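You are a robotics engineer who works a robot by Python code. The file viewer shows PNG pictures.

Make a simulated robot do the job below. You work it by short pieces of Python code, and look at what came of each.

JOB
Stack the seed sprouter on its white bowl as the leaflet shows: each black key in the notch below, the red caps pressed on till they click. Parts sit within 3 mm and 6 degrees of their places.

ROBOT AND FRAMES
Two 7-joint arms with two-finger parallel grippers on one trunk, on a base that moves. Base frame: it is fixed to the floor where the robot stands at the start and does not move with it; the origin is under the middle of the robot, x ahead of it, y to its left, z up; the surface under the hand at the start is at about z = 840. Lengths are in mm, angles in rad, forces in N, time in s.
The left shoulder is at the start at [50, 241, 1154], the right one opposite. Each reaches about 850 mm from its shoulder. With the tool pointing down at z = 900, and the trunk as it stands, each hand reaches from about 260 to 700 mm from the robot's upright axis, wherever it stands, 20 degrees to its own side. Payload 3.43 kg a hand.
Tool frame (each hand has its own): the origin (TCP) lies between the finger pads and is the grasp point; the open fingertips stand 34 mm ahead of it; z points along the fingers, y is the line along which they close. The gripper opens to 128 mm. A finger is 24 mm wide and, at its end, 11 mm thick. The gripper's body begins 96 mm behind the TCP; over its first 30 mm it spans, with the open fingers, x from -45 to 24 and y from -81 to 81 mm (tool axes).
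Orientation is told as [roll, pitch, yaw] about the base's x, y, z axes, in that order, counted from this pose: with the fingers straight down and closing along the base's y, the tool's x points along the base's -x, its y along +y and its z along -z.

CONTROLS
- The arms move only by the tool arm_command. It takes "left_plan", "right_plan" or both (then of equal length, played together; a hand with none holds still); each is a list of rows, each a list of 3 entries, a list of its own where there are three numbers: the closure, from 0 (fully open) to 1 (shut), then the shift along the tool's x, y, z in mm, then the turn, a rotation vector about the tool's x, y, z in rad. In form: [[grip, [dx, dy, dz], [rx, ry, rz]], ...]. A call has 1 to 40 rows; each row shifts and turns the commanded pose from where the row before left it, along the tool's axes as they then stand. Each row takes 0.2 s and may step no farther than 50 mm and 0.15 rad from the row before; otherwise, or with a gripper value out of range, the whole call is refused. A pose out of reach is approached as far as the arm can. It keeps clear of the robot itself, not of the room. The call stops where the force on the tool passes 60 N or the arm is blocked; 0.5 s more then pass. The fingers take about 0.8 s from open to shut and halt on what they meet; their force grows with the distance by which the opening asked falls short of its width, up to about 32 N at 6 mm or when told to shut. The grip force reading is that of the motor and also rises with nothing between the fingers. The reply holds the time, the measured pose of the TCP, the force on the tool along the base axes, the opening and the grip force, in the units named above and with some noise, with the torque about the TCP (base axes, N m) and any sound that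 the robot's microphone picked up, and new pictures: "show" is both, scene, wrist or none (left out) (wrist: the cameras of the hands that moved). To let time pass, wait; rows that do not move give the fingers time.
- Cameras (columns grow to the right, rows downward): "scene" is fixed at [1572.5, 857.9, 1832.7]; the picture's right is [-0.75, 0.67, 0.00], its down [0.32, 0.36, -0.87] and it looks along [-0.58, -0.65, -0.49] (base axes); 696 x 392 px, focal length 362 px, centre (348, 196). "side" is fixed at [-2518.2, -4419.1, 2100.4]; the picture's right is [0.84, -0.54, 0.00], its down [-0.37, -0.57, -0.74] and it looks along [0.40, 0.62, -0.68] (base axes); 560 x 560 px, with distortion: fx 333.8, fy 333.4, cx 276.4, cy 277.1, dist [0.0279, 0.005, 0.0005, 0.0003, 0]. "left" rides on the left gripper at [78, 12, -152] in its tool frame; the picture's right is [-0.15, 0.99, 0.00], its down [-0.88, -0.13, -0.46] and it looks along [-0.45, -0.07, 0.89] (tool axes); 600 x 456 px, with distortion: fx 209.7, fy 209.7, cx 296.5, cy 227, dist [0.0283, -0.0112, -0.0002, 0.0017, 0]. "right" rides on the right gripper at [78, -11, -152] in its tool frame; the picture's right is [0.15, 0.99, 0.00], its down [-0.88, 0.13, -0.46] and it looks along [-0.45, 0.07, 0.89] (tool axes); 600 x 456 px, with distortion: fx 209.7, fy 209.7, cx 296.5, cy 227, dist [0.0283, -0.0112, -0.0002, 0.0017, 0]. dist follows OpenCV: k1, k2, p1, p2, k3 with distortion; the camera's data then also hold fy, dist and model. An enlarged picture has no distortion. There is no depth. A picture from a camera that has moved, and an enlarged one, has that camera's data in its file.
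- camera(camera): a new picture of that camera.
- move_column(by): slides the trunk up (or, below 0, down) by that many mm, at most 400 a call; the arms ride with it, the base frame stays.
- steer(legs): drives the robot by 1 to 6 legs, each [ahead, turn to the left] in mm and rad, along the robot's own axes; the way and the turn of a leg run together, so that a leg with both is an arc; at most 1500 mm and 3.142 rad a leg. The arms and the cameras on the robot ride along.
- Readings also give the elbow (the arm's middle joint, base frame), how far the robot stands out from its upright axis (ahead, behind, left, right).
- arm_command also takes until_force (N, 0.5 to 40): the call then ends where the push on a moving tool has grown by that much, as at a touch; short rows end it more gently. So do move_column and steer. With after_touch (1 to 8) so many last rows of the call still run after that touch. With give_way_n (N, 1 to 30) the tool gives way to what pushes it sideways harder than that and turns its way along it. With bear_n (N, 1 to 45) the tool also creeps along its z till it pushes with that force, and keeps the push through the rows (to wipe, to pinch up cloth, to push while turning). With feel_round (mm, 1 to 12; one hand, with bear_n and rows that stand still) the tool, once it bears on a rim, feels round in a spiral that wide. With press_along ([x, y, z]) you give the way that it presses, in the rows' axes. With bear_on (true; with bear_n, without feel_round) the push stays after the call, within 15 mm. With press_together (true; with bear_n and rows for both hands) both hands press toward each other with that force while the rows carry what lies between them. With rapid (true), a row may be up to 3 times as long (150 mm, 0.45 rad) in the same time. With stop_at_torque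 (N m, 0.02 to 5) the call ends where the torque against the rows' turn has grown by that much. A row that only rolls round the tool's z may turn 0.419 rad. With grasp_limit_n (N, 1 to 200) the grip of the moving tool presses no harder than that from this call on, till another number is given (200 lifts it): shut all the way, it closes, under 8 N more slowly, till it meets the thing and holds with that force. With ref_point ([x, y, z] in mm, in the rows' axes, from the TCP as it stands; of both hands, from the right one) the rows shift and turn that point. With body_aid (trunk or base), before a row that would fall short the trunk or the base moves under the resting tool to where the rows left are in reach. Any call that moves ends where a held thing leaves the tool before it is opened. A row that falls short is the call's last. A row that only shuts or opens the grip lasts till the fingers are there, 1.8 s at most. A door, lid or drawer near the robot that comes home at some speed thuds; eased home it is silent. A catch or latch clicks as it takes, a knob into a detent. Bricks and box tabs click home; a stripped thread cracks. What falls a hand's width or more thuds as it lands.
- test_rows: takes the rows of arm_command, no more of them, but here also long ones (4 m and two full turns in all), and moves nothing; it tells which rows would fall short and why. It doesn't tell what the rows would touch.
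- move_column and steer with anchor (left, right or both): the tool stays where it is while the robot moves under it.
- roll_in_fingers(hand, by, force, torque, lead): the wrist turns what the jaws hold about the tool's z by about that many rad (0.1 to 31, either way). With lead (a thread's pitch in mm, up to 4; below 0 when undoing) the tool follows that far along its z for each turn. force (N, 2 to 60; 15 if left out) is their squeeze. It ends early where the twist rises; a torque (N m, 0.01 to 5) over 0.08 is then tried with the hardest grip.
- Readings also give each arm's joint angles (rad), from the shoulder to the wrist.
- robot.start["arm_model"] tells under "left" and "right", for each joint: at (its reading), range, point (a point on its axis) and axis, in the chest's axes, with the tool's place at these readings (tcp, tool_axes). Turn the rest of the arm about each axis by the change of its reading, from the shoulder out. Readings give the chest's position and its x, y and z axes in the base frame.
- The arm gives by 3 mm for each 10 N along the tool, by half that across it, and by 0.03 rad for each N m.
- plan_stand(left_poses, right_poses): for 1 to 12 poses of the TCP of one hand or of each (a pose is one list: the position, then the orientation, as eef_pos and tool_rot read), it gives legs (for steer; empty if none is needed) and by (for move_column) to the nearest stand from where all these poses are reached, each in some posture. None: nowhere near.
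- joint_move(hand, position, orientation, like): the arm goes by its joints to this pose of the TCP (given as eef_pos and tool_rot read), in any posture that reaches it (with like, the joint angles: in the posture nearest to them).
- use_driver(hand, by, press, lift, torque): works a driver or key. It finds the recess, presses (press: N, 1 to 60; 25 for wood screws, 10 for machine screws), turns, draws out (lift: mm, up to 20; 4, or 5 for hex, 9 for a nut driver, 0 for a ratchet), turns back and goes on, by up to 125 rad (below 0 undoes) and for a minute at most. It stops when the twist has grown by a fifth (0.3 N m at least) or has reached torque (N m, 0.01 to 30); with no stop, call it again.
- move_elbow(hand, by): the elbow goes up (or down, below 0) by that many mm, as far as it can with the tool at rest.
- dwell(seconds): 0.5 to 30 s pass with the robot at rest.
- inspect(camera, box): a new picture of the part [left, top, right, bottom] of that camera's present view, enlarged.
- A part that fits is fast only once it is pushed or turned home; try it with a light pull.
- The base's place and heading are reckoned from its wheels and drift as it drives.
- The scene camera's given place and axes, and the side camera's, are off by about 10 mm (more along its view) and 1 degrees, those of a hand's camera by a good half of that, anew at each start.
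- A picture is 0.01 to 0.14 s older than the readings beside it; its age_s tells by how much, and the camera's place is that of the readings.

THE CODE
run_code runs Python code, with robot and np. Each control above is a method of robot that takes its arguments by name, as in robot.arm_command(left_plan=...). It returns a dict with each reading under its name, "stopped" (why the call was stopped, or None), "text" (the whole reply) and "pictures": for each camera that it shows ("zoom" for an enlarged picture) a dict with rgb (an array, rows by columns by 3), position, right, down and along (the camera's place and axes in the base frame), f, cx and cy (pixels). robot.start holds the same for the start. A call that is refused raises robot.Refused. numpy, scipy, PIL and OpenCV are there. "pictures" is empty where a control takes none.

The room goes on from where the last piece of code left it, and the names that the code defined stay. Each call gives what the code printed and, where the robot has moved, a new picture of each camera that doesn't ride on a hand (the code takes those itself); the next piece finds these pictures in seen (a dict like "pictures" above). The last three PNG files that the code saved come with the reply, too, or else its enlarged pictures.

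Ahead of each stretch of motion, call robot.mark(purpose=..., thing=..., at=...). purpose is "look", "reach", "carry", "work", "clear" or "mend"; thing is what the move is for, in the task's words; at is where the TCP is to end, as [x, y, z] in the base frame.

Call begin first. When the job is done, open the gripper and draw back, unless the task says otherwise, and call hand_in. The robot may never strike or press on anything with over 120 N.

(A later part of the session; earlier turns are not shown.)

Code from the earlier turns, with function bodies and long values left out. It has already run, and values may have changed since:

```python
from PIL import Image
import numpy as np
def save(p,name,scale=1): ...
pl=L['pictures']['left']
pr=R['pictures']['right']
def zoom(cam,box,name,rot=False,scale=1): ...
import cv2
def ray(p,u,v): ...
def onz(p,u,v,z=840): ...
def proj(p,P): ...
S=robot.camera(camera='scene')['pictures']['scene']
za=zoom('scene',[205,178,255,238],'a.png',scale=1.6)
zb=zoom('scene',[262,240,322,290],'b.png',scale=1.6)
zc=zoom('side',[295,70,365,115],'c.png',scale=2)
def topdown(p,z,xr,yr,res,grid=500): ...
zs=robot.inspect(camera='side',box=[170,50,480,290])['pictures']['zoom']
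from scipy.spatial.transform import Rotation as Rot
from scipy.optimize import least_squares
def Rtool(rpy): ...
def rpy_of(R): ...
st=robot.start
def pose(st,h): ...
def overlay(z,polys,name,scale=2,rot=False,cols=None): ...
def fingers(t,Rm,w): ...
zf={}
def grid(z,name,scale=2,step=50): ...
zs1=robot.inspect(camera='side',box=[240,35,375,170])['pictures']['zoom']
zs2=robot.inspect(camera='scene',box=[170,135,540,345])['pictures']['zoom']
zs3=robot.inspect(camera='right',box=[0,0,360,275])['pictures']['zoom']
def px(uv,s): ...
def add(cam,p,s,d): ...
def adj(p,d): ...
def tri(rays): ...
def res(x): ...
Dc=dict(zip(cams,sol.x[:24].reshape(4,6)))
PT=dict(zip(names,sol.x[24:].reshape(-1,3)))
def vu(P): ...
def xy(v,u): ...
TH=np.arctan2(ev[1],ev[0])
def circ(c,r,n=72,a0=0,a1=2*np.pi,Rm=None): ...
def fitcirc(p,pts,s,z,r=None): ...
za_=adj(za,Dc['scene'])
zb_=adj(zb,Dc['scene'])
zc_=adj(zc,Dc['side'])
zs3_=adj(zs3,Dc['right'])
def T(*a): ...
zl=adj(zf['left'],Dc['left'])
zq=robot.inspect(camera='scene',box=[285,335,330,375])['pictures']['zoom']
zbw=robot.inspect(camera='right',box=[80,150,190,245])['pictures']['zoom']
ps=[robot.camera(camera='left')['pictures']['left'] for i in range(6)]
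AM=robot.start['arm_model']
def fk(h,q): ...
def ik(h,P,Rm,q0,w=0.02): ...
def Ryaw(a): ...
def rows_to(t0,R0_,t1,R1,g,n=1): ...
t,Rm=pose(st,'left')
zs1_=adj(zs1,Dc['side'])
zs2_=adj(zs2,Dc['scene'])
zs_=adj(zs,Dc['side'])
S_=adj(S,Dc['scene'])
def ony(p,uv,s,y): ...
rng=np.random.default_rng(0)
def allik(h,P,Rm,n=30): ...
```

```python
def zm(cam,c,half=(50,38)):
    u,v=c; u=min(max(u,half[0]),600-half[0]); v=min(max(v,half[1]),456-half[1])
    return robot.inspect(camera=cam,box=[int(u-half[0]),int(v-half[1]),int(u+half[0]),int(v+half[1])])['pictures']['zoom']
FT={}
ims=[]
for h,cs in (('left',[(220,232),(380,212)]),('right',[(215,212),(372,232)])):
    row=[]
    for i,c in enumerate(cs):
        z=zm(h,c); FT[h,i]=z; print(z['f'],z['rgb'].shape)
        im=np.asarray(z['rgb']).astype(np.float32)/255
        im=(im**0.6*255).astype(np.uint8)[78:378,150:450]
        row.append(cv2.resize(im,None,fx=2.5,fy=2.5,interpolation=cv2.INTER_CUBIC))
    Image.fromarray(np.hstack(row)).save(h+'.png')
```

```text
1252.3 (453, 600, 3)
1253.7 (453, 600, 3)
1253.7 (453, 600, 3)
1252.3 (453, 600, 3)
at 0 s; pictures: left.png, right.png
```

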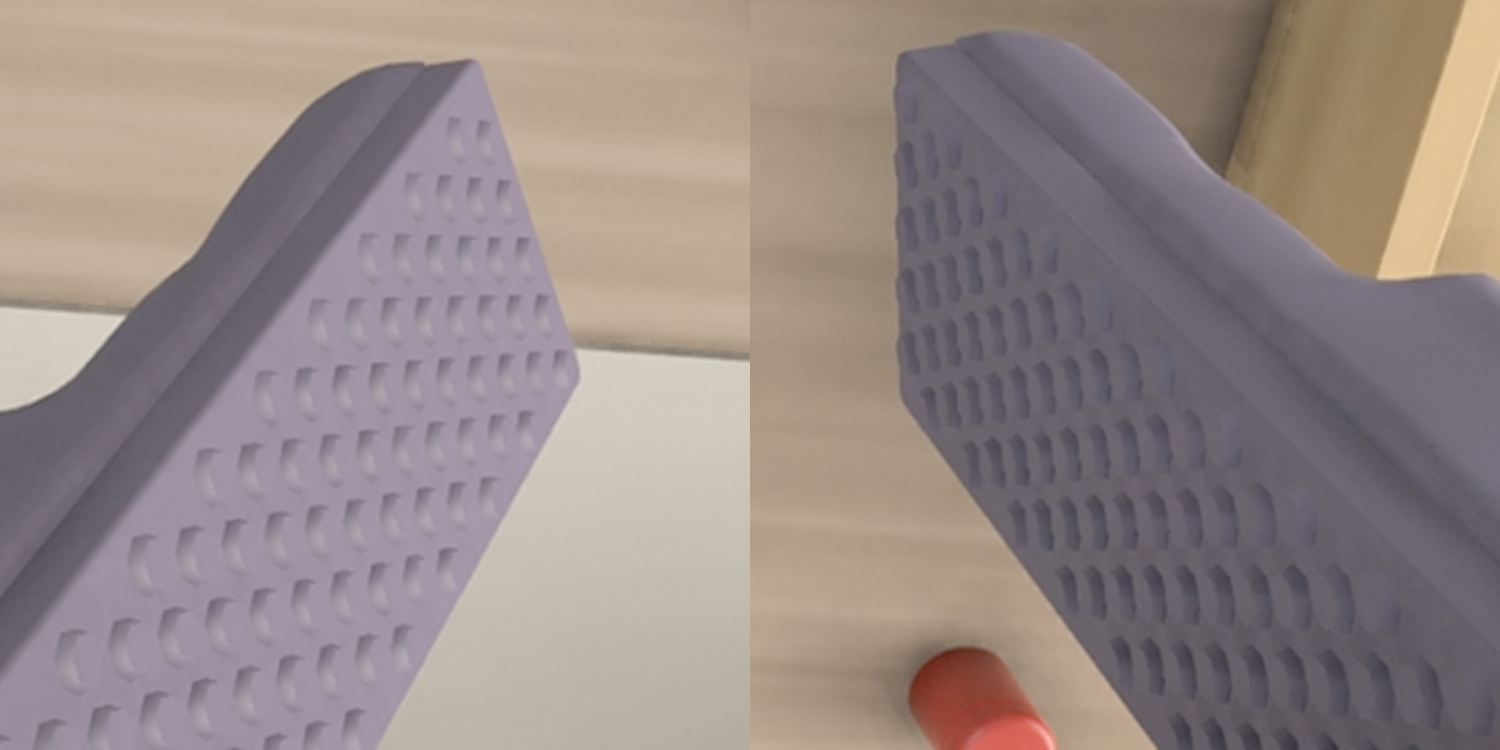

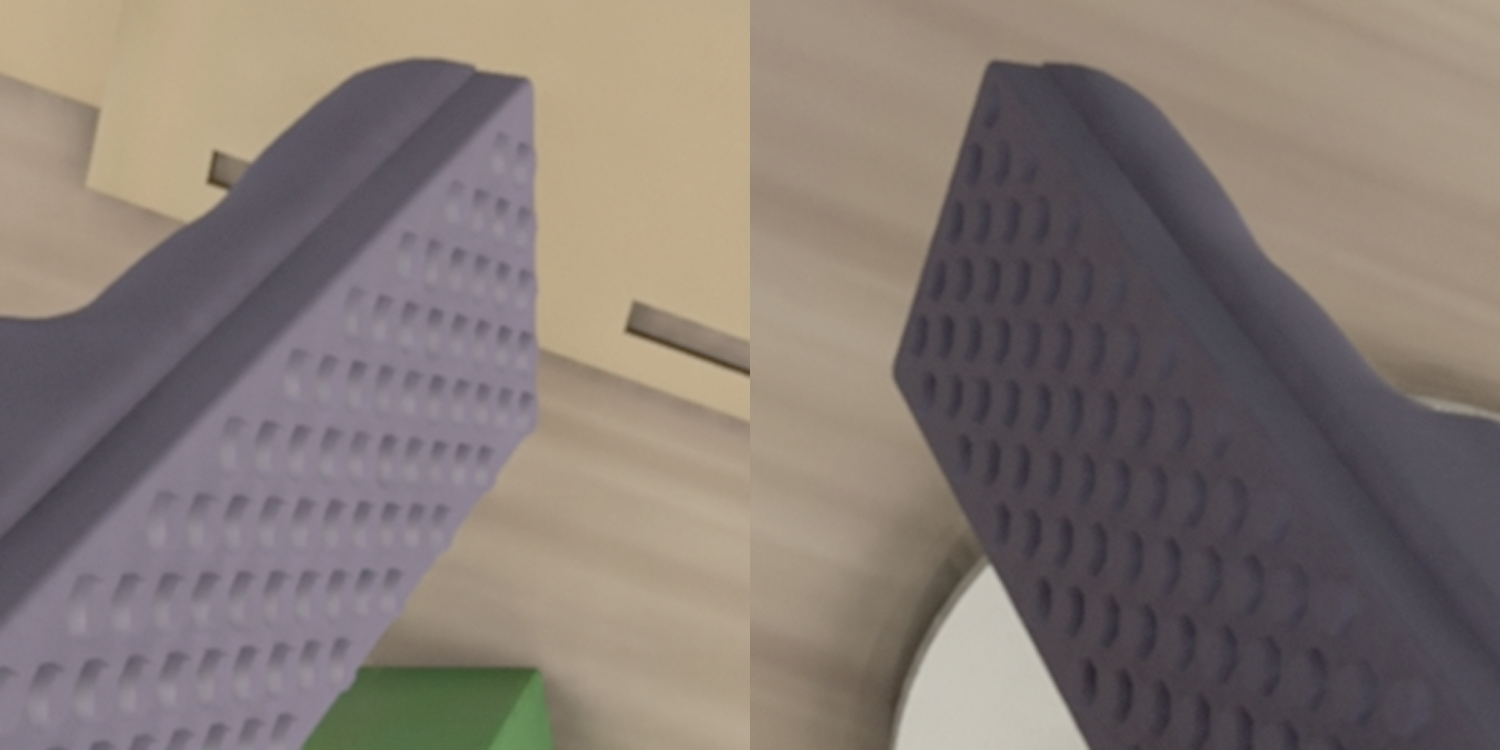

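```python
from scipy.spatial.transform import Slerp
ST=dict(robot.start); GR={'left':0.,'right':0.}
def upd(r):
    for k,v in r.items():
        if k not in('pictures','text'): ST[k]=v
    return r
def cur(h): return pose(ST,h)
def gof(w): return float(np.clip(1-w/128,0,1))
def dense(t0,R0_,g0,wps,blend=60):
    P=[np.array(t0,float)];Rs=[R0_];G=[g0]
    for w in wps:
        P.append(np.array(w[0],float));Rs.append(Rs[-1] if len(w)<2 or w[1] is None else w[1]);G.append(G[-1] if len(w)<3 or w[2] is None else w[2])
    n=len(P); seg=[max(np.linalg.norm(P[i+1]-P[i]),Rot.from_matrix(Rs[i].T@Rs[i+1]).magnitude()*320,1e-3) for i in range(n-1)]
    s=np.r_[0,np.cumsum(seg)]; ss=np.linspace(0,s[-1],max(int(s[-1]),50))
    def lin(x): 
        return np.array([np.interp(x,s,np.array(P)[:,k]) for k in range(3)]).T
    X=lin(ss); P=np.array(P)
    for i in range(1,n-1):
        b=min(blend,seg[i-1]*.48,seg[i]*.48); m=np.abs(ss-s[i])<b
        a=(ss[m]-s[i]+b)/(2*b); A,B=lin(np.array([s[i]-b,s[i]+b]))
        X[m]=((1-a)**2)[:,None]*A+(2*a*(1-a))[:,None]*P[i]+(a**2)[:,None]*B
    return X,Slerp(s,Rot.from_matrix(Rs))(ss),np.interp(ss,s,G)
def plan(h,wps,v=44,w=0.135,n=None,blend=60,start=None,ret=False):
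    t0,R0_=cur(h) if start is None else start
    X,Q,G=dense(t0,R0_,GR[h],wps,blend)
    d=np.maximum(np.linalg.norm(np.diff(X,axis=0),axis=1)/v,(Q[:-1].inv()*Q[1:]).magnitude()/w)+1e-9
    c=np.r_[0,np.cumsum(d)]; L=c[-1]
    N=max(int(np.ceil(L+2)),2) if n is None else n
    wt=np.minimum(1,np.minimum((np.arange(N)+1)/2.5,(N-np.arange(N))/3.)); f=np.cumsum(wt)/wt.sum()*L
    idx=np.interp(f,c,np.arange(len(c)))
    Xs=np.array([np.interp(idx,np.arange(len(c)),X[:,k]) for k in range(3)]).T
    Rs=Slerp(np.arange(len(c)),Q)(idx).as_matrix(); Gs=np.interp(idx,np.arange(len(c)),G)
    rows=[];t,Rm=t0,R0_
    for x,r,g in zip(Xs,Rs,Gs):
        rows.append([float(g),(Rm.T@(x-t)).tolist(),Rot.from_matrix(Rm.T@r).as_rotvec().tolist()]); t,Rm=x,r
    return (rows,Xs,Rs,Gs) if ret else rows
def both(lw,rw,**k):
    n=max(len(plan('left',lw,**k)),len(plan('right',rw,**k)))
    return dict(left_plan=plan('left',lw,n=n,**k),right_plan=plan('right',rw,n=n,**k))
def brief(r):
    print('t',r.get('t'),'stopped:',r.get('stopped'))
    for h in('left','right'):
        if h+'_eef_pos' in r: print(h,r[h+'_eef_pos'],r[h+'_tool_rot'],'F',r[h+'_wrist_force'],'T',r[h+'_wrist_torque'],'w',r[h+'_width'],r[h+'_grip_force'],'q',r[h+'_joint angles'],'elb',r[h+'_elbow'])
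    print('base',r.get('robot x, y, heading'),'chest',r.get('chest position'),'out',r.get('stands out'))
    for l in r['text'].split('\n'):
        if l.split(':')[0] not in r: print('  >',l)
def go(**k):
    r=upd(robot.arm_command(**k))
    for h in('left','right'):
        if k.get(h+'_plan'): GR[h]=k[h+'_plan'][-1][0]
    brief(r); return r
def base():
    x,y,a=ST['robot x, y, heading']; return np.array([x,y]),a
def W(rel,b=None):
    p,a=base() if b is None else b
    return np.r_[p+np.array([[np.cos(a),-np.sin(a)],[np.sin(a),np.cos(a)]])@np.array(rel[:2],float),rel[2:]]
def REL(P,b=None):
    p,a=base() if b is None else b
    return np.r_[np.array([[np.cos(a),np.sin(a)],[-np.sin(a),np.cos(a)]])@(np.array(P[:2],float)-p),P[2:]]
def stand(v,u,th): return xy(v,u),np.radians(th)+TH
def VU(v,u,z): return np.r_[xy(v,u),z]
def pol(a,r): return np.array([r*np.cos(a),r*np.sin(a),0])
D=np.radians
B1=stand(290,-240,88)
GREEN=np.array([885,-869,884.]);BOWL=np.array([411.4,-529.5,894.])
gp=GREEN+pol(D(72),63.5)+[0,0,9]; bp=BOWL+pol(D(-60),63.5)+[0,0,47]
yp=D(162)-np.pi-B1[1]; yq=yp-D(132)
print(REL(gp,B1),REL(bp,B1),np.degrees([yp,yq]))
wp=[([330,-330,1200],Ryaw(-0.8)),(REL(gp,B1)+[0,0,100],Ryaw(yp)),(REL(gp,B1),),(REL(gp,B1)+[-20,0,300],),(REL(bp,B1)+[-90,-100,250],Ryaw(yq+0.4)),(REL(bp,B1)+[0,0,80],Ryaw(yq)),(REL(bp,B1),)]
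def longrows(h,wps,start=None):
    t,Rm=cur(h) if start is None else start; rows=[]
    for w in wps:
        x=np.array(w[0],float); r=Rm if len(w)<2 or w[1] is None else w[1]
        rows.append([GR[h],(Rm.T@(x-t)).tolist(),Rot.from_matrix(Rm.T@r).as_rotvec().tolist()]); t,Rm=x,r
    return rows
print(robot.test_rows(right_plan=longrows('right',wp))['text'])
q=np.array([1.85,1.0,-1.7,2.0,-1.2,1.6,-1.5]); Rm=None
for w in wp:
    Rm=w[1] if len(w)>1 else Rm
    q,e=ik('right',np.array(w[0])-[0,0,1154],Rm,q); print(q,round(e,2),fk('right',q)[2][3].round())
```

```text
[ 431.392 -450.214  893.   ] [521.727  54.785 941.   ] [ -92.238 -224.238]
right hand would fall short: row 5, 6, 7 (row 5: joint 2 at its end (1 is at the shoulder); short by 120.0 mm and 0.559 rad; the last pose is in reach with the trunk moved by 50.0 mm; with body_aid the robot looks for a place from which the rows are in reach)
[ 2.742  1.063 -2.06   1.815 -0.909  1.987 -1.585] 0.0 [ 123. -503.  149.]
[ 2.392  1.225 -2.363  1.66  -1.321  1.548 -1.205] 0.0 [ 141. -528.   77.]
[ 2.196  1.231 -2.435  1.686 -1.399  1.288 -1.188] 0.0 [ 153. -529.   55.]
[ 2.656  1.023 -2.238  1.358 -1.138  1.977 -1.291] 0.0 [ 143. -498.  149.]
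[ 2.699  0.014 -2.418  1.308 -0.298  1.504  1.063] 0.0 [ 196. -232.  274.]
[ 2.216 -0.332 -2.546  0.904 -0.3    1.314  1.466] 0.0 [ 291. -129.  161.]
[ 2.088 -0.327 -2.546  0.978 -0.401  1.149  1.52 ] 0.0 [ 310. -131.  129.]
at 0 s; pictures: scene, side
```

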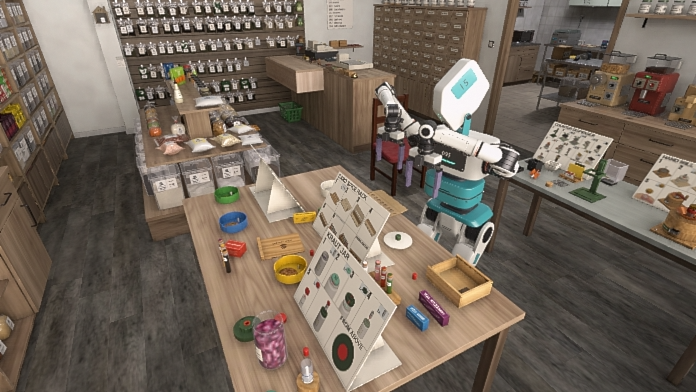

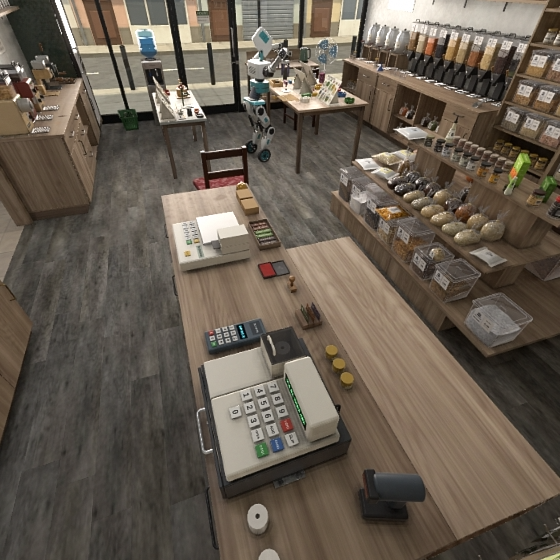

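```python
CAP1=np.array([629,228,862.])
robot.mark(purpose='reach',thing='first red cap',at=[629,228,882])
wp=[(VU(170,1110,1060),Ryaw(D(45)),gof(70)),(CAP1+[0,0,80],Ryaw(D(60)),gof(44))]
print(robot.test_rows(left_plan=longrows('left',wp+[(CAP1+[0,0,20],)]))['text'])
r=go(left_plan=plan('left',wp),show='wrist')
p=r['pictures']['left']; t,Rm=cur('left')
print(Rm.T@(p['position']-t),Rm.T@p['right'],Rm.T@p['down'],Rm.T@p['along'])
save(p,'a.png',2)
z=zm('left',proj(p,CAP1)[0]); zc1=z; grid(z,'b.png',2); print(z['position'],p['position'])
```

```text
every row is in reach
t 2.7 stopped: None
left [629.8, 227.3, 942.4] [0.005, 0.001, 1.043] F [0.6, 0.2, 0.0] T [0.01, -0.01, -0.02] w 43.9 0.0 q [1.695, 0.342, -1.791, 0.766, -1.363, 1.538, -1.691] elb [346.9, 329.3, 1184.7]
right [297.6, -222.9, 1122.0] [0.001, 0.001, -0.001] F [-0.3, -0.1, 0.1] T [-0.04, -0.04, 0.06] w 127.8 0.0 q [-0.173, 2.349, 0.728, 2.162, -0.698, 1.464, -2.232] elb [103.9, -451.3, 1371.5]
base [0.8, -1.4, 0.0] chest [0.4, 0.0, 1154.0] out [698.0, 280.0, 392.0, 524.0]
[  77.768   11.196 -153.168] [-0.146  0.989 -0.   ] [-0.88  -0.13  -0.457] [-0.452 -0.067  0.889]
[ 581.7  165.5 1095.7] [ 581.7  165.5 1095.7]
at 3 s; pictures: scene, side, a.png, b.png
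```

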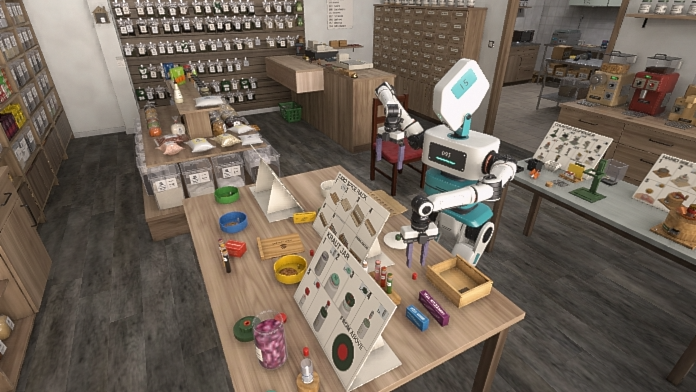

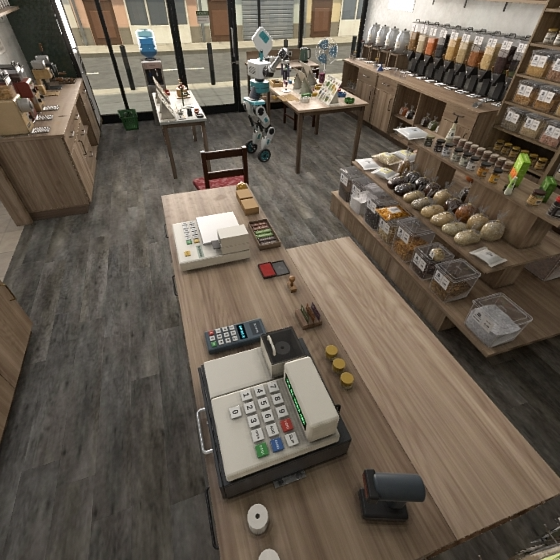

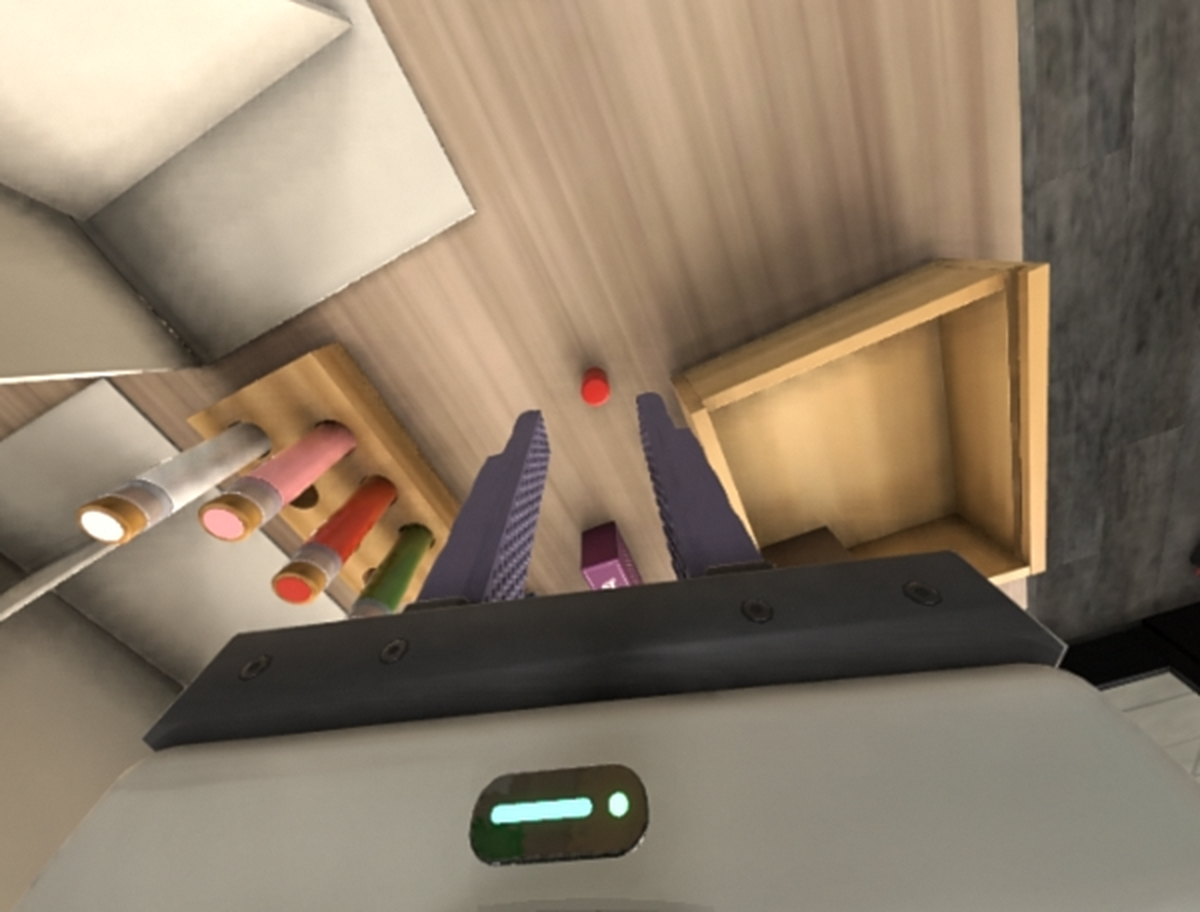

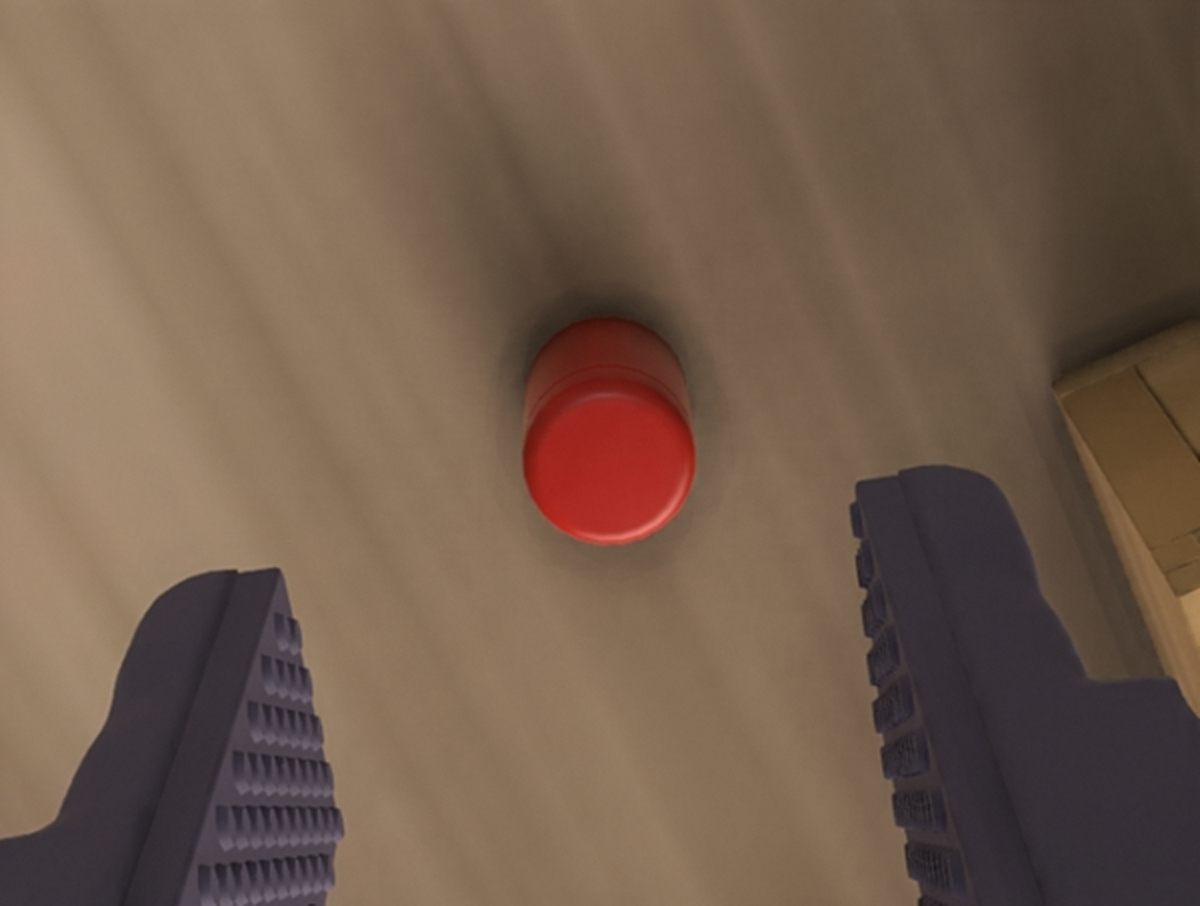

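```python
def orth(M):
    U,_,Vt=np.linalg.svd(M); return U@Vt
NOM={'left':(np.array([78,12,-152.]),orth(np.array([[-0.1459,0.9893,0],[-0.8802,-0.1298,-0.4565],[-0.4516,-0.0668,0.8896]]).T)),
     'right':(np.array([78,-11.5,-152.]),orth(np.array([[0.1489,0.9889,0],[-0.8796,0.1325,-0.457],[-0.4519,0.0679,0.8895]]).T))}
CAL={'left':np.zeros(6),'right':np.zeros(6)}
def camT(h,d=None):
    d=CAL[h] if d is None else d
    return NOM[h][0]+d[:3],Rot.from_rotvec(d[3:]).as_matrix()@NOM[h][1]
def tcam(h,p,d=None,tp=None):
    # picture with camera given in the tool frame (tp None) or in the base frame via tool pose tp
    c,M=camT(h,d); q=dict(p)
    if tp is not None: c=tp[0]+tp[1]@c; M=tp[1]@M
    q['position']=c; q['right'],q['down'],q['along']=M.T; return q
def toolpose(h,p,rd=None):
    M=orth(np.array([p['right'],p['down'],p['along']]).T); Rm=M@NOM[h][1].T; t=np.asarray(p['position'])-Rm@NOM[h][0]
    if rd is not None:
        t=(t+rd[0])/2; Rm=orth(Rm+rd[1])
    return t,Rm
FOBS=[] # hand, pic, opening, sx, sy, uv
def crop(uv): return px(uv,2.5)+[150,78]
for h,i,sy,a,b in (('left',0,-1,(475,58),(582,376)),('left',1,1,(149,50),(151,398)),('right',0,-1,(530,78),(536,426)),('right',1,1,(239,61),(142,373))):
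    FOBS+= [(h,FT[h,i],128,1,sy,crop(a)),(h,FT[h,i],128,-1,sy,crop(b))]
FOBS+=[('left',zc1,44,1,-1,px((279,568),2)),('left',zc1,44,1,1,px((856,481),2))]
VIEWS={'L0':('left',toolpose('left',pl,pose(robot.start,'left'))),'R0':('right',toolpose('right',pr,pose(robot.start,'right'))),'L1':('left',toolpose('left',p,cur('left')))}
pL1=p
VOBS=[('L0',zf['left'],'cap1',px((1264,642),2.5)),('L1',zc1,'cap1',px((609,464),2)),
      ('L0',zf['left'],'spbp',px((918,632),2.5)),('L1',pL1,'spbp',px((475,212),2)),
      ('L0',zf['left'],'rack',px((941,938),2.5)),('L1',pL1,'rack',px((313,354),2)),
      ('L0',pl,'cardp',px((322,128),2)),('R0',zs3,'cardp',px((1452,595),2.5)),
      ('L0',pl,'cardm',px((24,103),2)),('R0',zs3,'cardm',px((937,358),2.5)),
      ('L0',pl,'spbm',px((296,449),2)),('R0',zs3,'spbm',px((1079,1041),2.5))]
ZPRI={'spbp':(841,2),'spbm':(841,2)}
def calib(verbose=True):
    global CAL,PTS,VP,FP
    vn=list(VIEWS); pn=sorted({o[2] for o in VOBS})
    P0=np.array([tri([ray(tcam(VIEWS[o[0]][0],o[1],tp=VIEWS[o[0]][1]),*o[3]) for o in VOBS if o[2]==n]) for n in pn])
    def un(x):
        C={'left':x[:6],'right':x[6:12]}; fp=x[12:15]; V=x[15:15+6*len(vn)].reshape(-1,6); P=dict(zip(pn,x[15+6*len(vn):].reshape(-1,3)))
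        TP={n:(VIEWS[n][1][0]+V[i,:3],Rot.from_rotvec(V[i,3:]).as_matrix()@VIEWS[n][1][1]) for i,n in enumerate(vn)}
        return C,fp,V,P,TP
    def f(x):
        C,fp,V,P,TP=un(x); r=[]
        for h,z,w,sx,sy,uv in FOBS: r+=list((proj(tcam(h,z,C[h]),[sx*fp[0],sy*(w/2+fp[1]),fp[2]])[0]-uv)/0.8)
        for v,z,n,uv in VOBS: r+=list((proj(tcam(VIEWS[v][0],z,C[VIEWS[v][0]],TP[v]),P[n])[0]-uv)/(0.8 if z['f']>400 else 0.5))
        for h in C: r+=list(C[h][:3]/3)+list(C[h][3:]/0.006)
        r+=[(fp[0]-11)/2,(fp[1]-0.8)/0.5,(fp[2]-34)/0.7]
        r+=list((V[:,:3]/0.6).ravel())+list((V[:,3:]/0.002).ravel())
        r+=[(P[n][2]-z)/s for n,(z,s) in ZPRI.items()]
        return np.array(r)
    so=least_squares(f,np.r_[CAL['left'],CAL['right'],11,.8,34,np.zeros(6*len(vn)),P0.ravel()],x_scale='jac',loss='soft_l1')
    CAL,FP,V,PTS,VP=un(so.x)
    sd=np.sqrt(np.diag(np.linalg.inv(so.jac.T@so.jac)))
    if verbose:
        for i,h in enumerate(CAL): print(h,CAL[h][:3],CAL[h][3:]*1000,'sd',sd[6*i:6*i+3],sd[6*i+3:6*i+6]*1000)
        print('pad',FP); print('res',so.fun[:2*len(FOBS)+2*len(VOBS)].round(1)); print({k:v.round(1) for k,v in PTS.items()})
calib()
t,Rm=VP['L1']; print('cap in tool',Rm.T@(PTS['cap1']-t))
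zt=tcam('left',zc1); c=Rm.T@(PTS['cap1']-t)
overlay(zt,[circ(c+[0,0,1],8),circ(c+[0,0,23],8)],'a.png');
```

```text
left [-0.411  0.285 -0.519] [-3.176  5.462  8.928] sd [0.688 0.592 0.811] [2.607 3.498 1.309]
right [ 2.832  1.439 -0.636] [-4.813 -1.585  4.324] sd [0.792 1.181 0.863] [4.986 4.116 2.273]
pad [11.719  0.919 33.962]
res [ 0.6  0.3 -0.4  0.1 -0.5  0.3  0.6  0.1  0.7  0.9 -0.8 -1.3  0.5 -0.6 -0.4  0.8 -0.1 -0.7 -0.1 -0.2 -0.1  0.   0.   0.  -0.1  0.5  0.3 -0.1  0.3 -0.8 -0.5
  0.1 -0.1  0.3  0.1 -0.2  0.1 -0.3 -0.1  0.2  0.  -0.2 -0.   0.1]
{'cap1': array([627.9, 228.1, 861.7]), 'cardm': array([ 177.4, -369.7,  841.2]), 'cardp': array([ 237.1, -126. ,  838.2]), 'rack': array([735.5, 112.2, 861.3]), 'spbm': array([ 520.3, -290.3,  840.9]), 'spbp': array([619.4, 117.3, 840.2])}
cap in tool [ 0.351  2.083 81.497]
at 3 s; pictures: a.png
```

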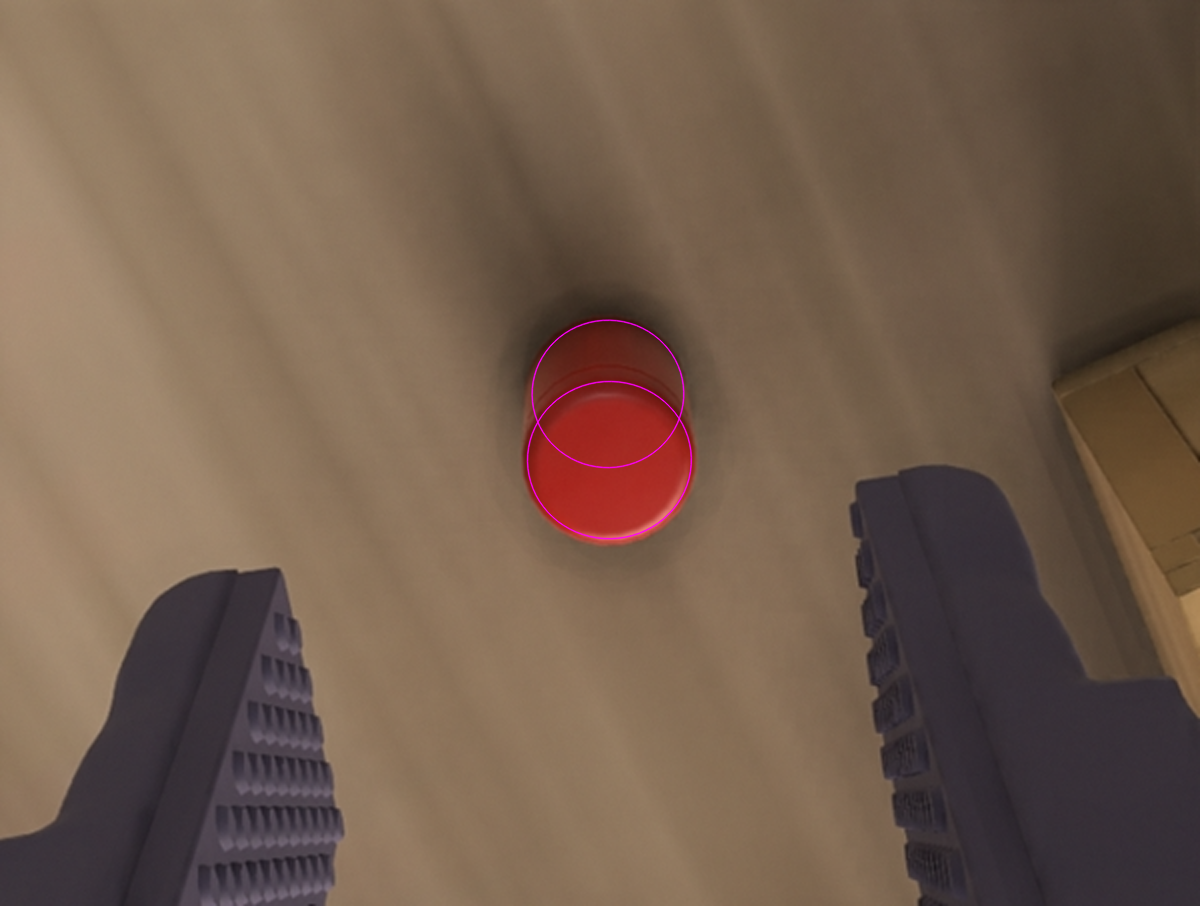

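```python
t,Rm=cur('left')
tg=t+Rm@np.array([0.35,2.1,62])
rows=plan('left',[(tg,None,gof(28))],v=25)+[[1.0,[0,0,0],[0,0,0]]]
r=go(left_plan=rows,show='wrist')
z=zm('left',(297,215)); zh1=z
overlay(tcam('left',z),[circ([0,0,20],8.5),circ([0,0,42.5],8.5)],'a.png');
```

```text
t 4.8 stopped: None
left [626.9, 227.7, 881.2] [0.002, -0.001, 1.045] F [-0.1, -0.6, -0.5] T [0.02, -0.01, 0.0] w 15.8 31.4 q [1.593, 0.356, -1.805, 0.791, -1.396, 1.428, -1.679] elb [346.5, 330.4, 1156.8]
right [297.6, -222.9, 1122.0] [0.001, 0.001, -0.001] F [0.0, -0.2, 0.0] T [-0.01, -0.02, 0.01] w 127.8 0.0 q [-0.173, 2.349, 0.728, 2.162, -0.696, 1.464, -2.232] elb [103.9, -451.3, 1371.5]
base [0.8, -1.4, 0.0] chest [0.4, 0.1, 1154.0] out [695.0, 280.0, 397.0, 524.0]
at 5 s; pictures: scene, side, a.png
```

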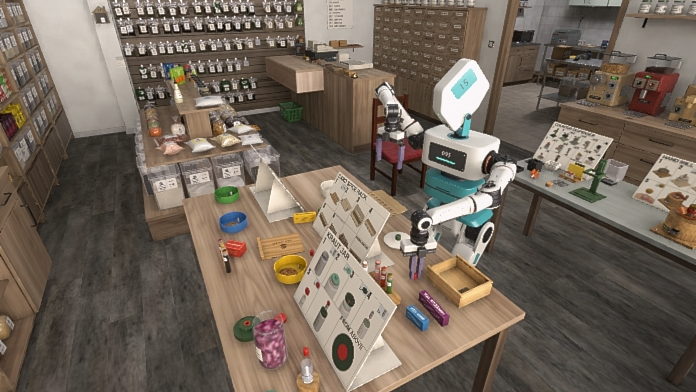

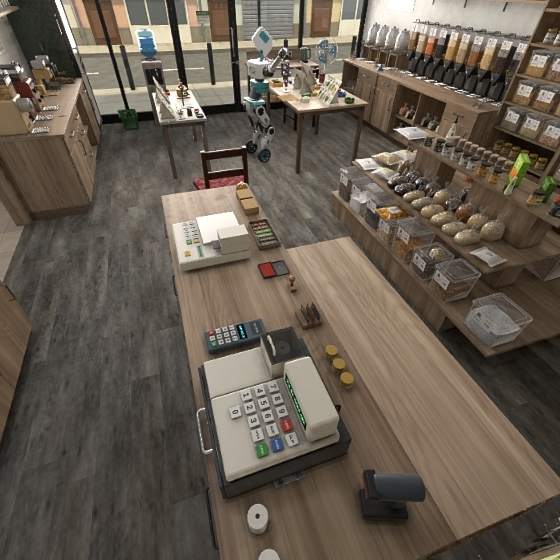

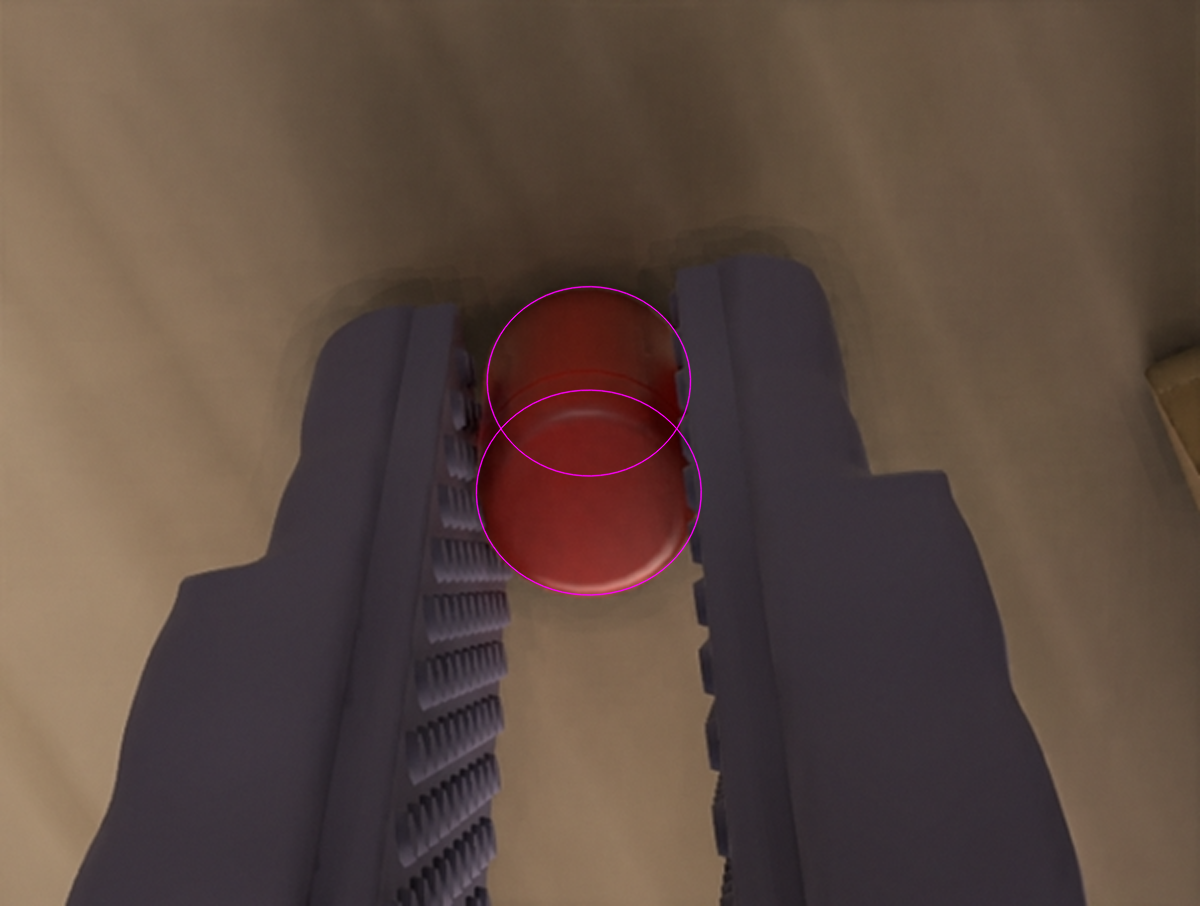

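```python
VIEWS['L2']=('left',toolpose('left',r['pictures']['left'],cur('left')))
FOBS+=[('left',zh1,15.8,1,-1,px((456,303),2)),('left',zh1,15.8,1,1,px((677,268),2))]
t,Rm=cur('left')
robot.mark(purpose='carry',thing='first red cap',at=[280,250,1150])
wp=[(t+[-10,0,110],),([280,250,1150],Ryaw(D(15)))]
print(robot.test_rows(left_plan=longrows('left',wp))['text'])
r=go(left_plan=plan('left',wp))
def where():
    p,a=base(); print('stand v,u,th',vu(p).round(),np.degrees(a-TH).round(1))
def drive(legs,**k):
    r=upd(robot.steer(legs=[[float(a),float(b)] for a,b in legs],**k)); brief(r); where(); return r
robot.mark(purpose='carry',thing='first red cap, to the white bowl',at=W([280,250,1150],B1).round().tolist())
r=drive([[0,TH-np.pi/2-base()[1]]])
```

```text
every row is in reach
t 7.9 stopped: None
left [280.0, 249.1, 1150.3] [0.0, 0.0, 0.266] F [-0.5, -0.3, 0.7] T [-0.01, 0.02, -0.02] w 15.8 31.9 q [2.29, 1.072, -1.491, 2.149, -0.855, 1.939, -1.646] elb [171.2, 503.7, 1263.0]
right [297.7, -222.9, 1121.9] [0.001, 0.001, -0.001] F [0.1, -0.1, -0.1] T [0.03, 0.0, 0.01] w 127.8 0.1 q [-0.173, 2.349, 0.726, 2.164, -0.698, 1.464, -2.231] elb [103.9, -451.3, 1371.5]
base [0.8, -1.4, 0.0] chest [0.5, 0.8, 1154.1] out [346.0, 280.0, 565.0, 524.0]
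t 12.6 stopped: None
left [186.8, -325.4, 1149.4] [0.0, -0.001, -1.515] F [-0.3, -0.2, 0.1] T [-0.02, -0.02, 0.02] w 15.8 32.0 q [2.288, 1.073, -1.489, 2.15, -0.855, 1.939, -1.644] elb [456.8, -275.3, 1265.9]
right [-279.8, -245.7, 1123.5] [0.0, 0.002, -1.779] F [0.7, 0.3, 0.1] T [0.01, 0.05, 0.06] w 127.8 0.0 q [-0.173, 2.349, 0.728, 2.164, -0.698, 1.463, -2.231] elb [-464.5, -6.9, 1379.2]
base [-0.0, -3.2, -1.779] chest [0.6, 0.7, 1154.1] out [346.0, 280.0, 566.0, 524.0]
stand v,u,th [-315.  743.] -88.2
at 13 s; pictures: scene, side
```

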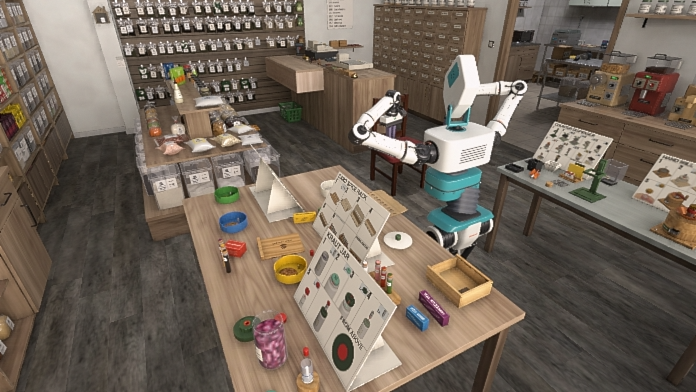

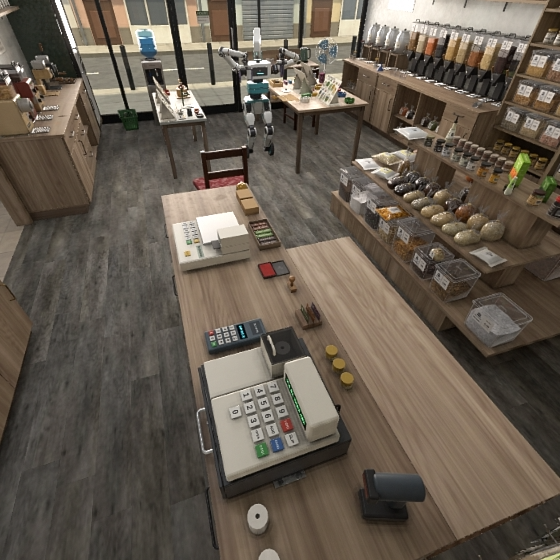

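```python
Pr=np.array([320,-430,1080.]); Rr=Ryaw(yp)
q0=np.array(ST['right_joint angles'])
for seed in ([2.0,1.4,-1.9,1.9,-1.2,1.8,-1.0],[2.3,1.2,-1.9,1.9,-1.0,1.8,-1.0]):
    q1,e=ik('right',Pr-[0,0,1154],Rr,np.array(seed)); print(q1,e,fk('right',q1)[2][3].round())
    for a in np.linspace(0,1,7):
        t,Rm,pts=fk('right',q0+(q1-q0)*a); print('  ',(t+[0,0,1154]).round(),Rm[:,2].round(2),pts[3].round())
```

```text
[ 2.876  1.485 -2.375  1.984 -1.273  1.987 -1.011] 0.00021168165301619523 [  75. -549.   35.]
   [ 298. -223. 1123.] [ 0.  0. -1.] [ 104. -453.  221.]
   [ 296. -333. 1150.] [ 0.13  0.03 -0.99] [   7. -488.  183.]
   [ 275. -400. 1134.] [ 0.2   0.15 -0.97] [ -42. -517.  108.]
   [ 274. -418. 1096.] [ 0.19  0.29 -0.94] [ -36. -538.   33.]
   [ 293. -407. 1068.] [ 0.12  0.33 -0.93] [   7. -549.   -8.]
   [ 314. -403. 1062.] [ 0.04  0.23 -0.97] [  55. -552.   -3.]
   [ 320. -430. 1080.] [-0. -0. -1.] [  75. -549.   35.]
[ 2.876  1.485 -2.375  1.984 -1.273  1.987 -1.011] 0.00016382102213901607 [  75. -549.   35.]
   [ 298. -223. 1123.] [ 0.  0. -1.] [ 104. -453.  221.]
   [ 296. -333. 1150.] [ 0.13  0.03 -0.99] [   7. -488.  183.]
   [ 275. -400. 1134.] [ 0.2   0.15 -0.97] [ -42. -517.  108.]
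   [ 274. -418. 1096.] [ 0.19  0.29 -0.94] [ -36. -538.   33.]
   [ 293. -407. 1068.] [ 0.12  0.33 -0.93] [   7. -549.   -8.]
   [ 314. -403. 1062.] [ 0.04  0.23 -0.97] [  55. -552.   -3.]
   [ 320. -430. 1080.] [-0. -0. -1.] [  75. -549.   35.]
at 13 s; pictures: none, as the robot has not moved
```

```python
Pr=np.array([400,-380,1070.])
q1,e=ik('right',Pr-[0,0,1154],Rr,np.array([2.3,1.1,-1.9,1.8,-1.0,1.8,-1.0])); print(q1,e,fk('right',q1)[2][3].round())
for a in np.linspace(0,1,7):
    t,Rm,pts=fk('right',q0+(q1-q0)*a); print('  ',(t+[0,0,1154]).round(),Rm[:,2].round(2),pts[3].round())
assert e<0.1 and q1[0]<2.7
robot.mark(purpose='reach',thing='green tray',at=W(Pr).round().tolist())
r=upd(robot.joint_move(hand='right',position=W(Pr).tolist(),orientation=[0,0,float((yp+base()[1]+np.pi)%(2*np.pi)-np.pi)],like=q1.tolist())); brief(r)
pL=robot.camera(camera='left')['pictures']['left']; save(pL,'a.png',2)
```

```text
[ 2.307  1.218 -1.969  1.82  -1.26   1.8   -0.943] 4.9407821558860345e-06 [ 148. -526.   78.]
   [ 298. -223. 1123.] [ 0.  0. -1.] [ 104. -453.  221.]
   [ 312. -319. 1145.] [ 0.13  0.1  -0.99] [  27. -496.  176.]
   [ 311. -379. 1129.] [ 0.2   0.24 -0.95] [  -6. -528.  106.]
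   [ 324. -393. 1092.] [ 0.18  0.36 -0.91] [  11. -547.   40.]
   [ 351. -376. 1062.] [ 0.1   0.4  -0.91] [  61. -551.    9.]
   [ 379. -360. 1052.] [ 0.02  0.27 -0.96] [ 117. -544.   23.]
   [ 400. -380. 1070.] [-0.  0. -1.] [ 148. -526.   78.]
t 17.6 stopped: None
left [186.6, -325.4, 1149.6] [0.0, -0.001, -1.515] F [0.0, 0.3, 0.0] T [0.0, -0.01, 0.01] w 15.8 32.6 q [2.299, 1.07, -1.496, 2.145, -0.852, 1.941, -1.648] elb [459.3, -275.6, 1264.5]
right [-453.9, -316.4, 1070.5] [0.0, 0.001, 2.891] F [-0.3, -0.8, 0.1] T [-0.01, -0.02, -0.02] w 127.8 0.0 q [2.244, 1.213, -1.894, 1.806, -1.272, 1.822, -0.937] elb [-545.4, -41.9, 1226.8]
base [-0.0, -3.2, -1.779] chest [-0.5, -1.3, 1152.6] out [484.0, 280.0, 565.0, 590.0]
at 18 s; pictures: scene, side, a.png
```

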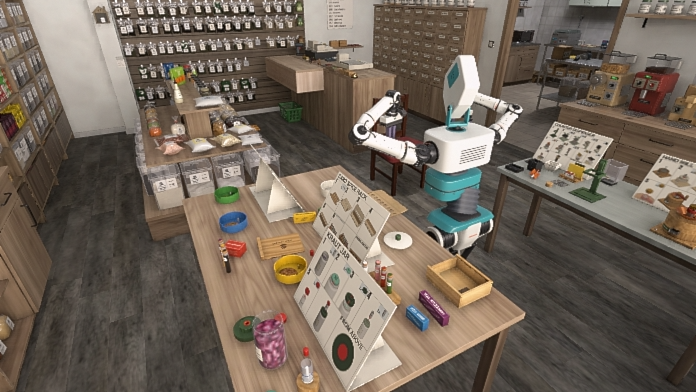

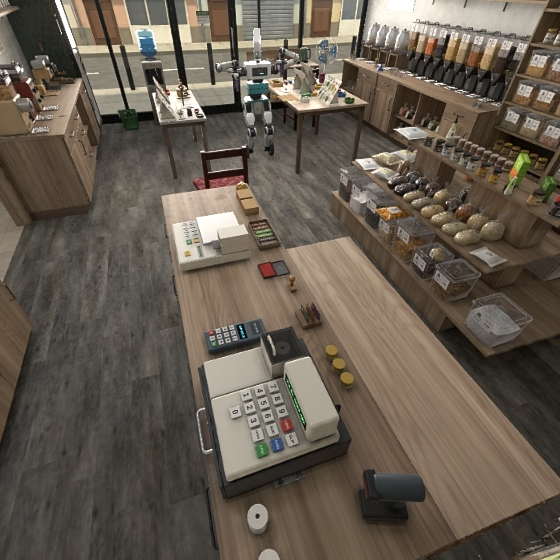

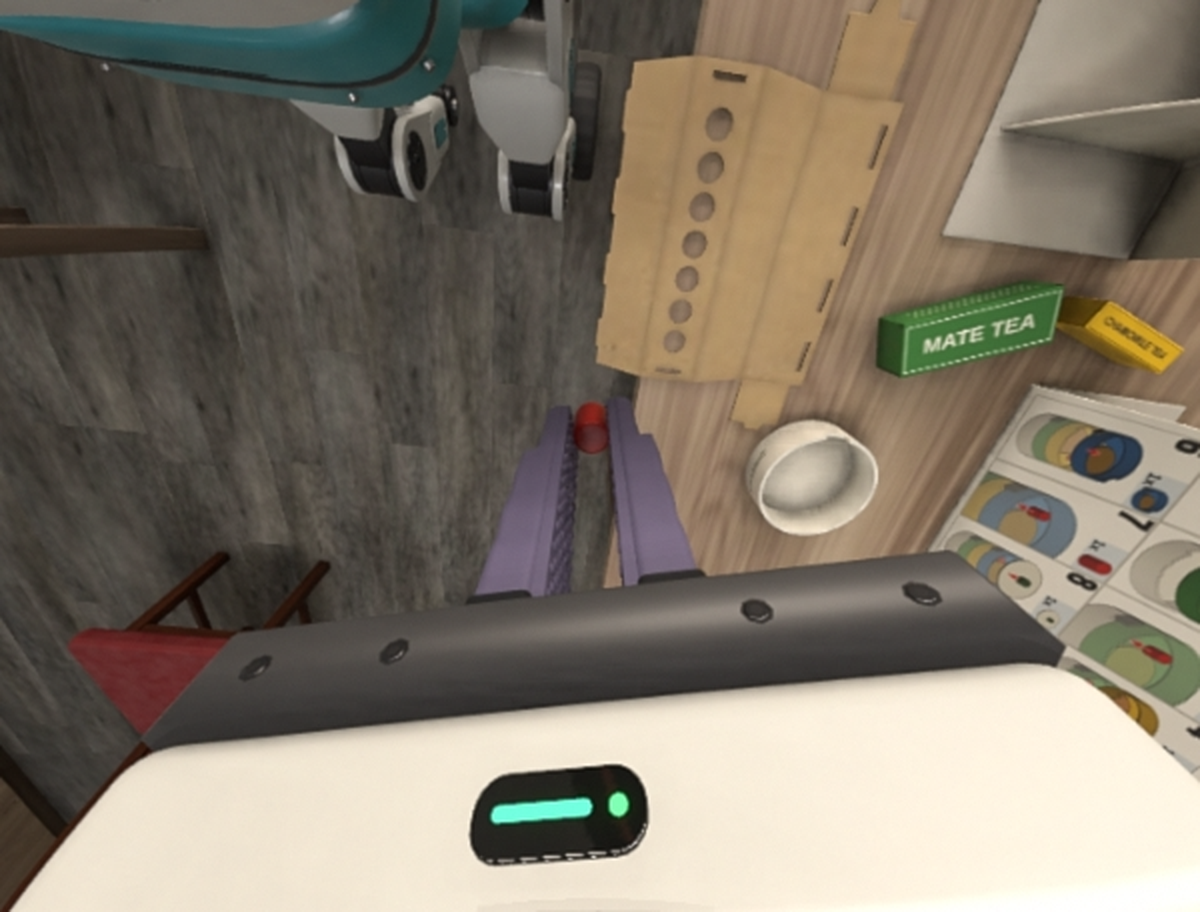

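```python
LM=dict(PT); LM.update({k:PTS[k] for k in('cardp','cardm','spbm','spbp')})
DR=np.zeros(3) # true = rot(DR[2]) about robot + shift
def R2(a): return np.array([[np.cos(a),-np.sin(a)],[np.sin(a),np.cos(a)]])
def o2t(P): P=np.asarray(P,float); return np.r_[R2(DR[2])@P[:2]+DR[:2],P[2:]]
def t2o(P): P=np.asarray(P,float); return np.r_[R2(-DR[2])@(P[:2]-DR[:2]),P[2:]]
def tbase(): p,a=base(); return o2t(p),a+DR[2]
def where():
    p,a=tbase(); print('stand v,u,th',vu(p).round(),np.degrees(a-TH).round(1))
def wcam(h,p): return tcam(h,p,tp=toolpose(h,p,cur(h)))
def locate(items):
    global DR
    A=np.array([onz(p,*uv,P[2])[:2] for p,uv,P in items]); B=np.array([P[:2] for p,uv,P in items])
    so=least_squares(lambda x:((A@R2(x[2]).T+x[:2])-B).ravel(),DR); DR=so.x
    print('drift',DR[:2].round(1),np.degrees(DR[2]).round(2),'res',so.fun.round(1)); where()
c=wcam('left',pL)
locate([(c,px((634,62),2),LM['cardp']),(c,px((597,361),2),LM['cardm']),(c,px((945,234),2),LM['spbm'])])
def run_legs(s,legs,n=1):
    v,u,a=s; out=[(v,u,a)]
    for d,da in legs:
        for i in range(n):
            dd,aa=d/n,da/n
            ch=dd*(np.sinc(aa/2/np.pi)); v+=ch*np.cos(a+aa/2); u+=ch*np.sin(a+aa/2); a+=aa; out.append((v,u,a))
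    return np.array(out)
def here(): p,a=tbase(); return np.r_[vu(p),a-TH]
def showlegs(legs):
    print([[round(a),round(b,3)] for a,b in legs]); o=run_legs(here(),legs); o[:,2]=np.degrees(o[:,2]); print(o.round(1))
s=here(); goal=np.array([290,-240,D(88)])
def mk(x): return [[x[0],-D(90)-s[2]],[x[1]*np.pi/2,np.pi/2],[x[2],0],[75*D(88),D(88)]]
so=least_squares(lambda x:np.r_[(run_legs(s,mk(x))[-1]-goal)[:2],0.1*(x[1]-310)],[740,310,200]); legs=mk(so.x); showlegs(legs)
robot.mark(purpose='carry',thing='first red cap, to the white bowl',at=W([280,250,1150],B1).round().tolist())
r=drive(legs)
pL=robot.camera(camera='left')['pictures']['left']; save(pL,'a.png',2)
pR=robot.camera(camera='right')['pictures']['right']; save(pR,'b.png',2)
```

```text
drift [-1.7 -0.6] -1.4 res [-0.8 -0.1 -0.9  0.3  1.7 -0.2]
stand v,u,th [-317.  742.] -89.6
[[744, np.float64(-0.008)], [487, 1.571], [219, 0], [115, np.float64(1.536)]]
[[-316.9  741.5  -89.6]
 [-314.1   -2.4  -90. ]
 [  -4.1 -312.4    0. ]
 [ 215.  -312.4    0. ]
 [ 290.  -240.    88. ]]
t 30.7 stopped: None
left [226.5, -736.9, 1149.3] [0.0, 0.001, 1.559] F [-0.1, 0.4, -0.2] T [-0.02, 0.01, -0.01] w 15.8 32.4 q [2.295, 1.07, -1.494, 2.145, -0.852, 1.941, -1.646] elb [-47.9, -768.7, 1263.1]
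right [865.3, -789.4, 1070.2] [-0.001, 0.0, -0.315] F [0.6, 0.7, -0.2] T [-0.01, 0.01, -0.02] w 127.8 0.1 q [2.239, 1.211, -1.888, 1.803, -1.274, 1.822, -0.939] elb [938.3, -1067.8, 1226.9]
base [393.1, -1073.2, 1.294] chest [391.0, -1073.1, 1152.0] out [485.0, 280.0, 565.0, 590.0]
stand v,u,th [ 296. -220.] 86.5
at 31 s; pictures: scene, side, a.png, b.png
```

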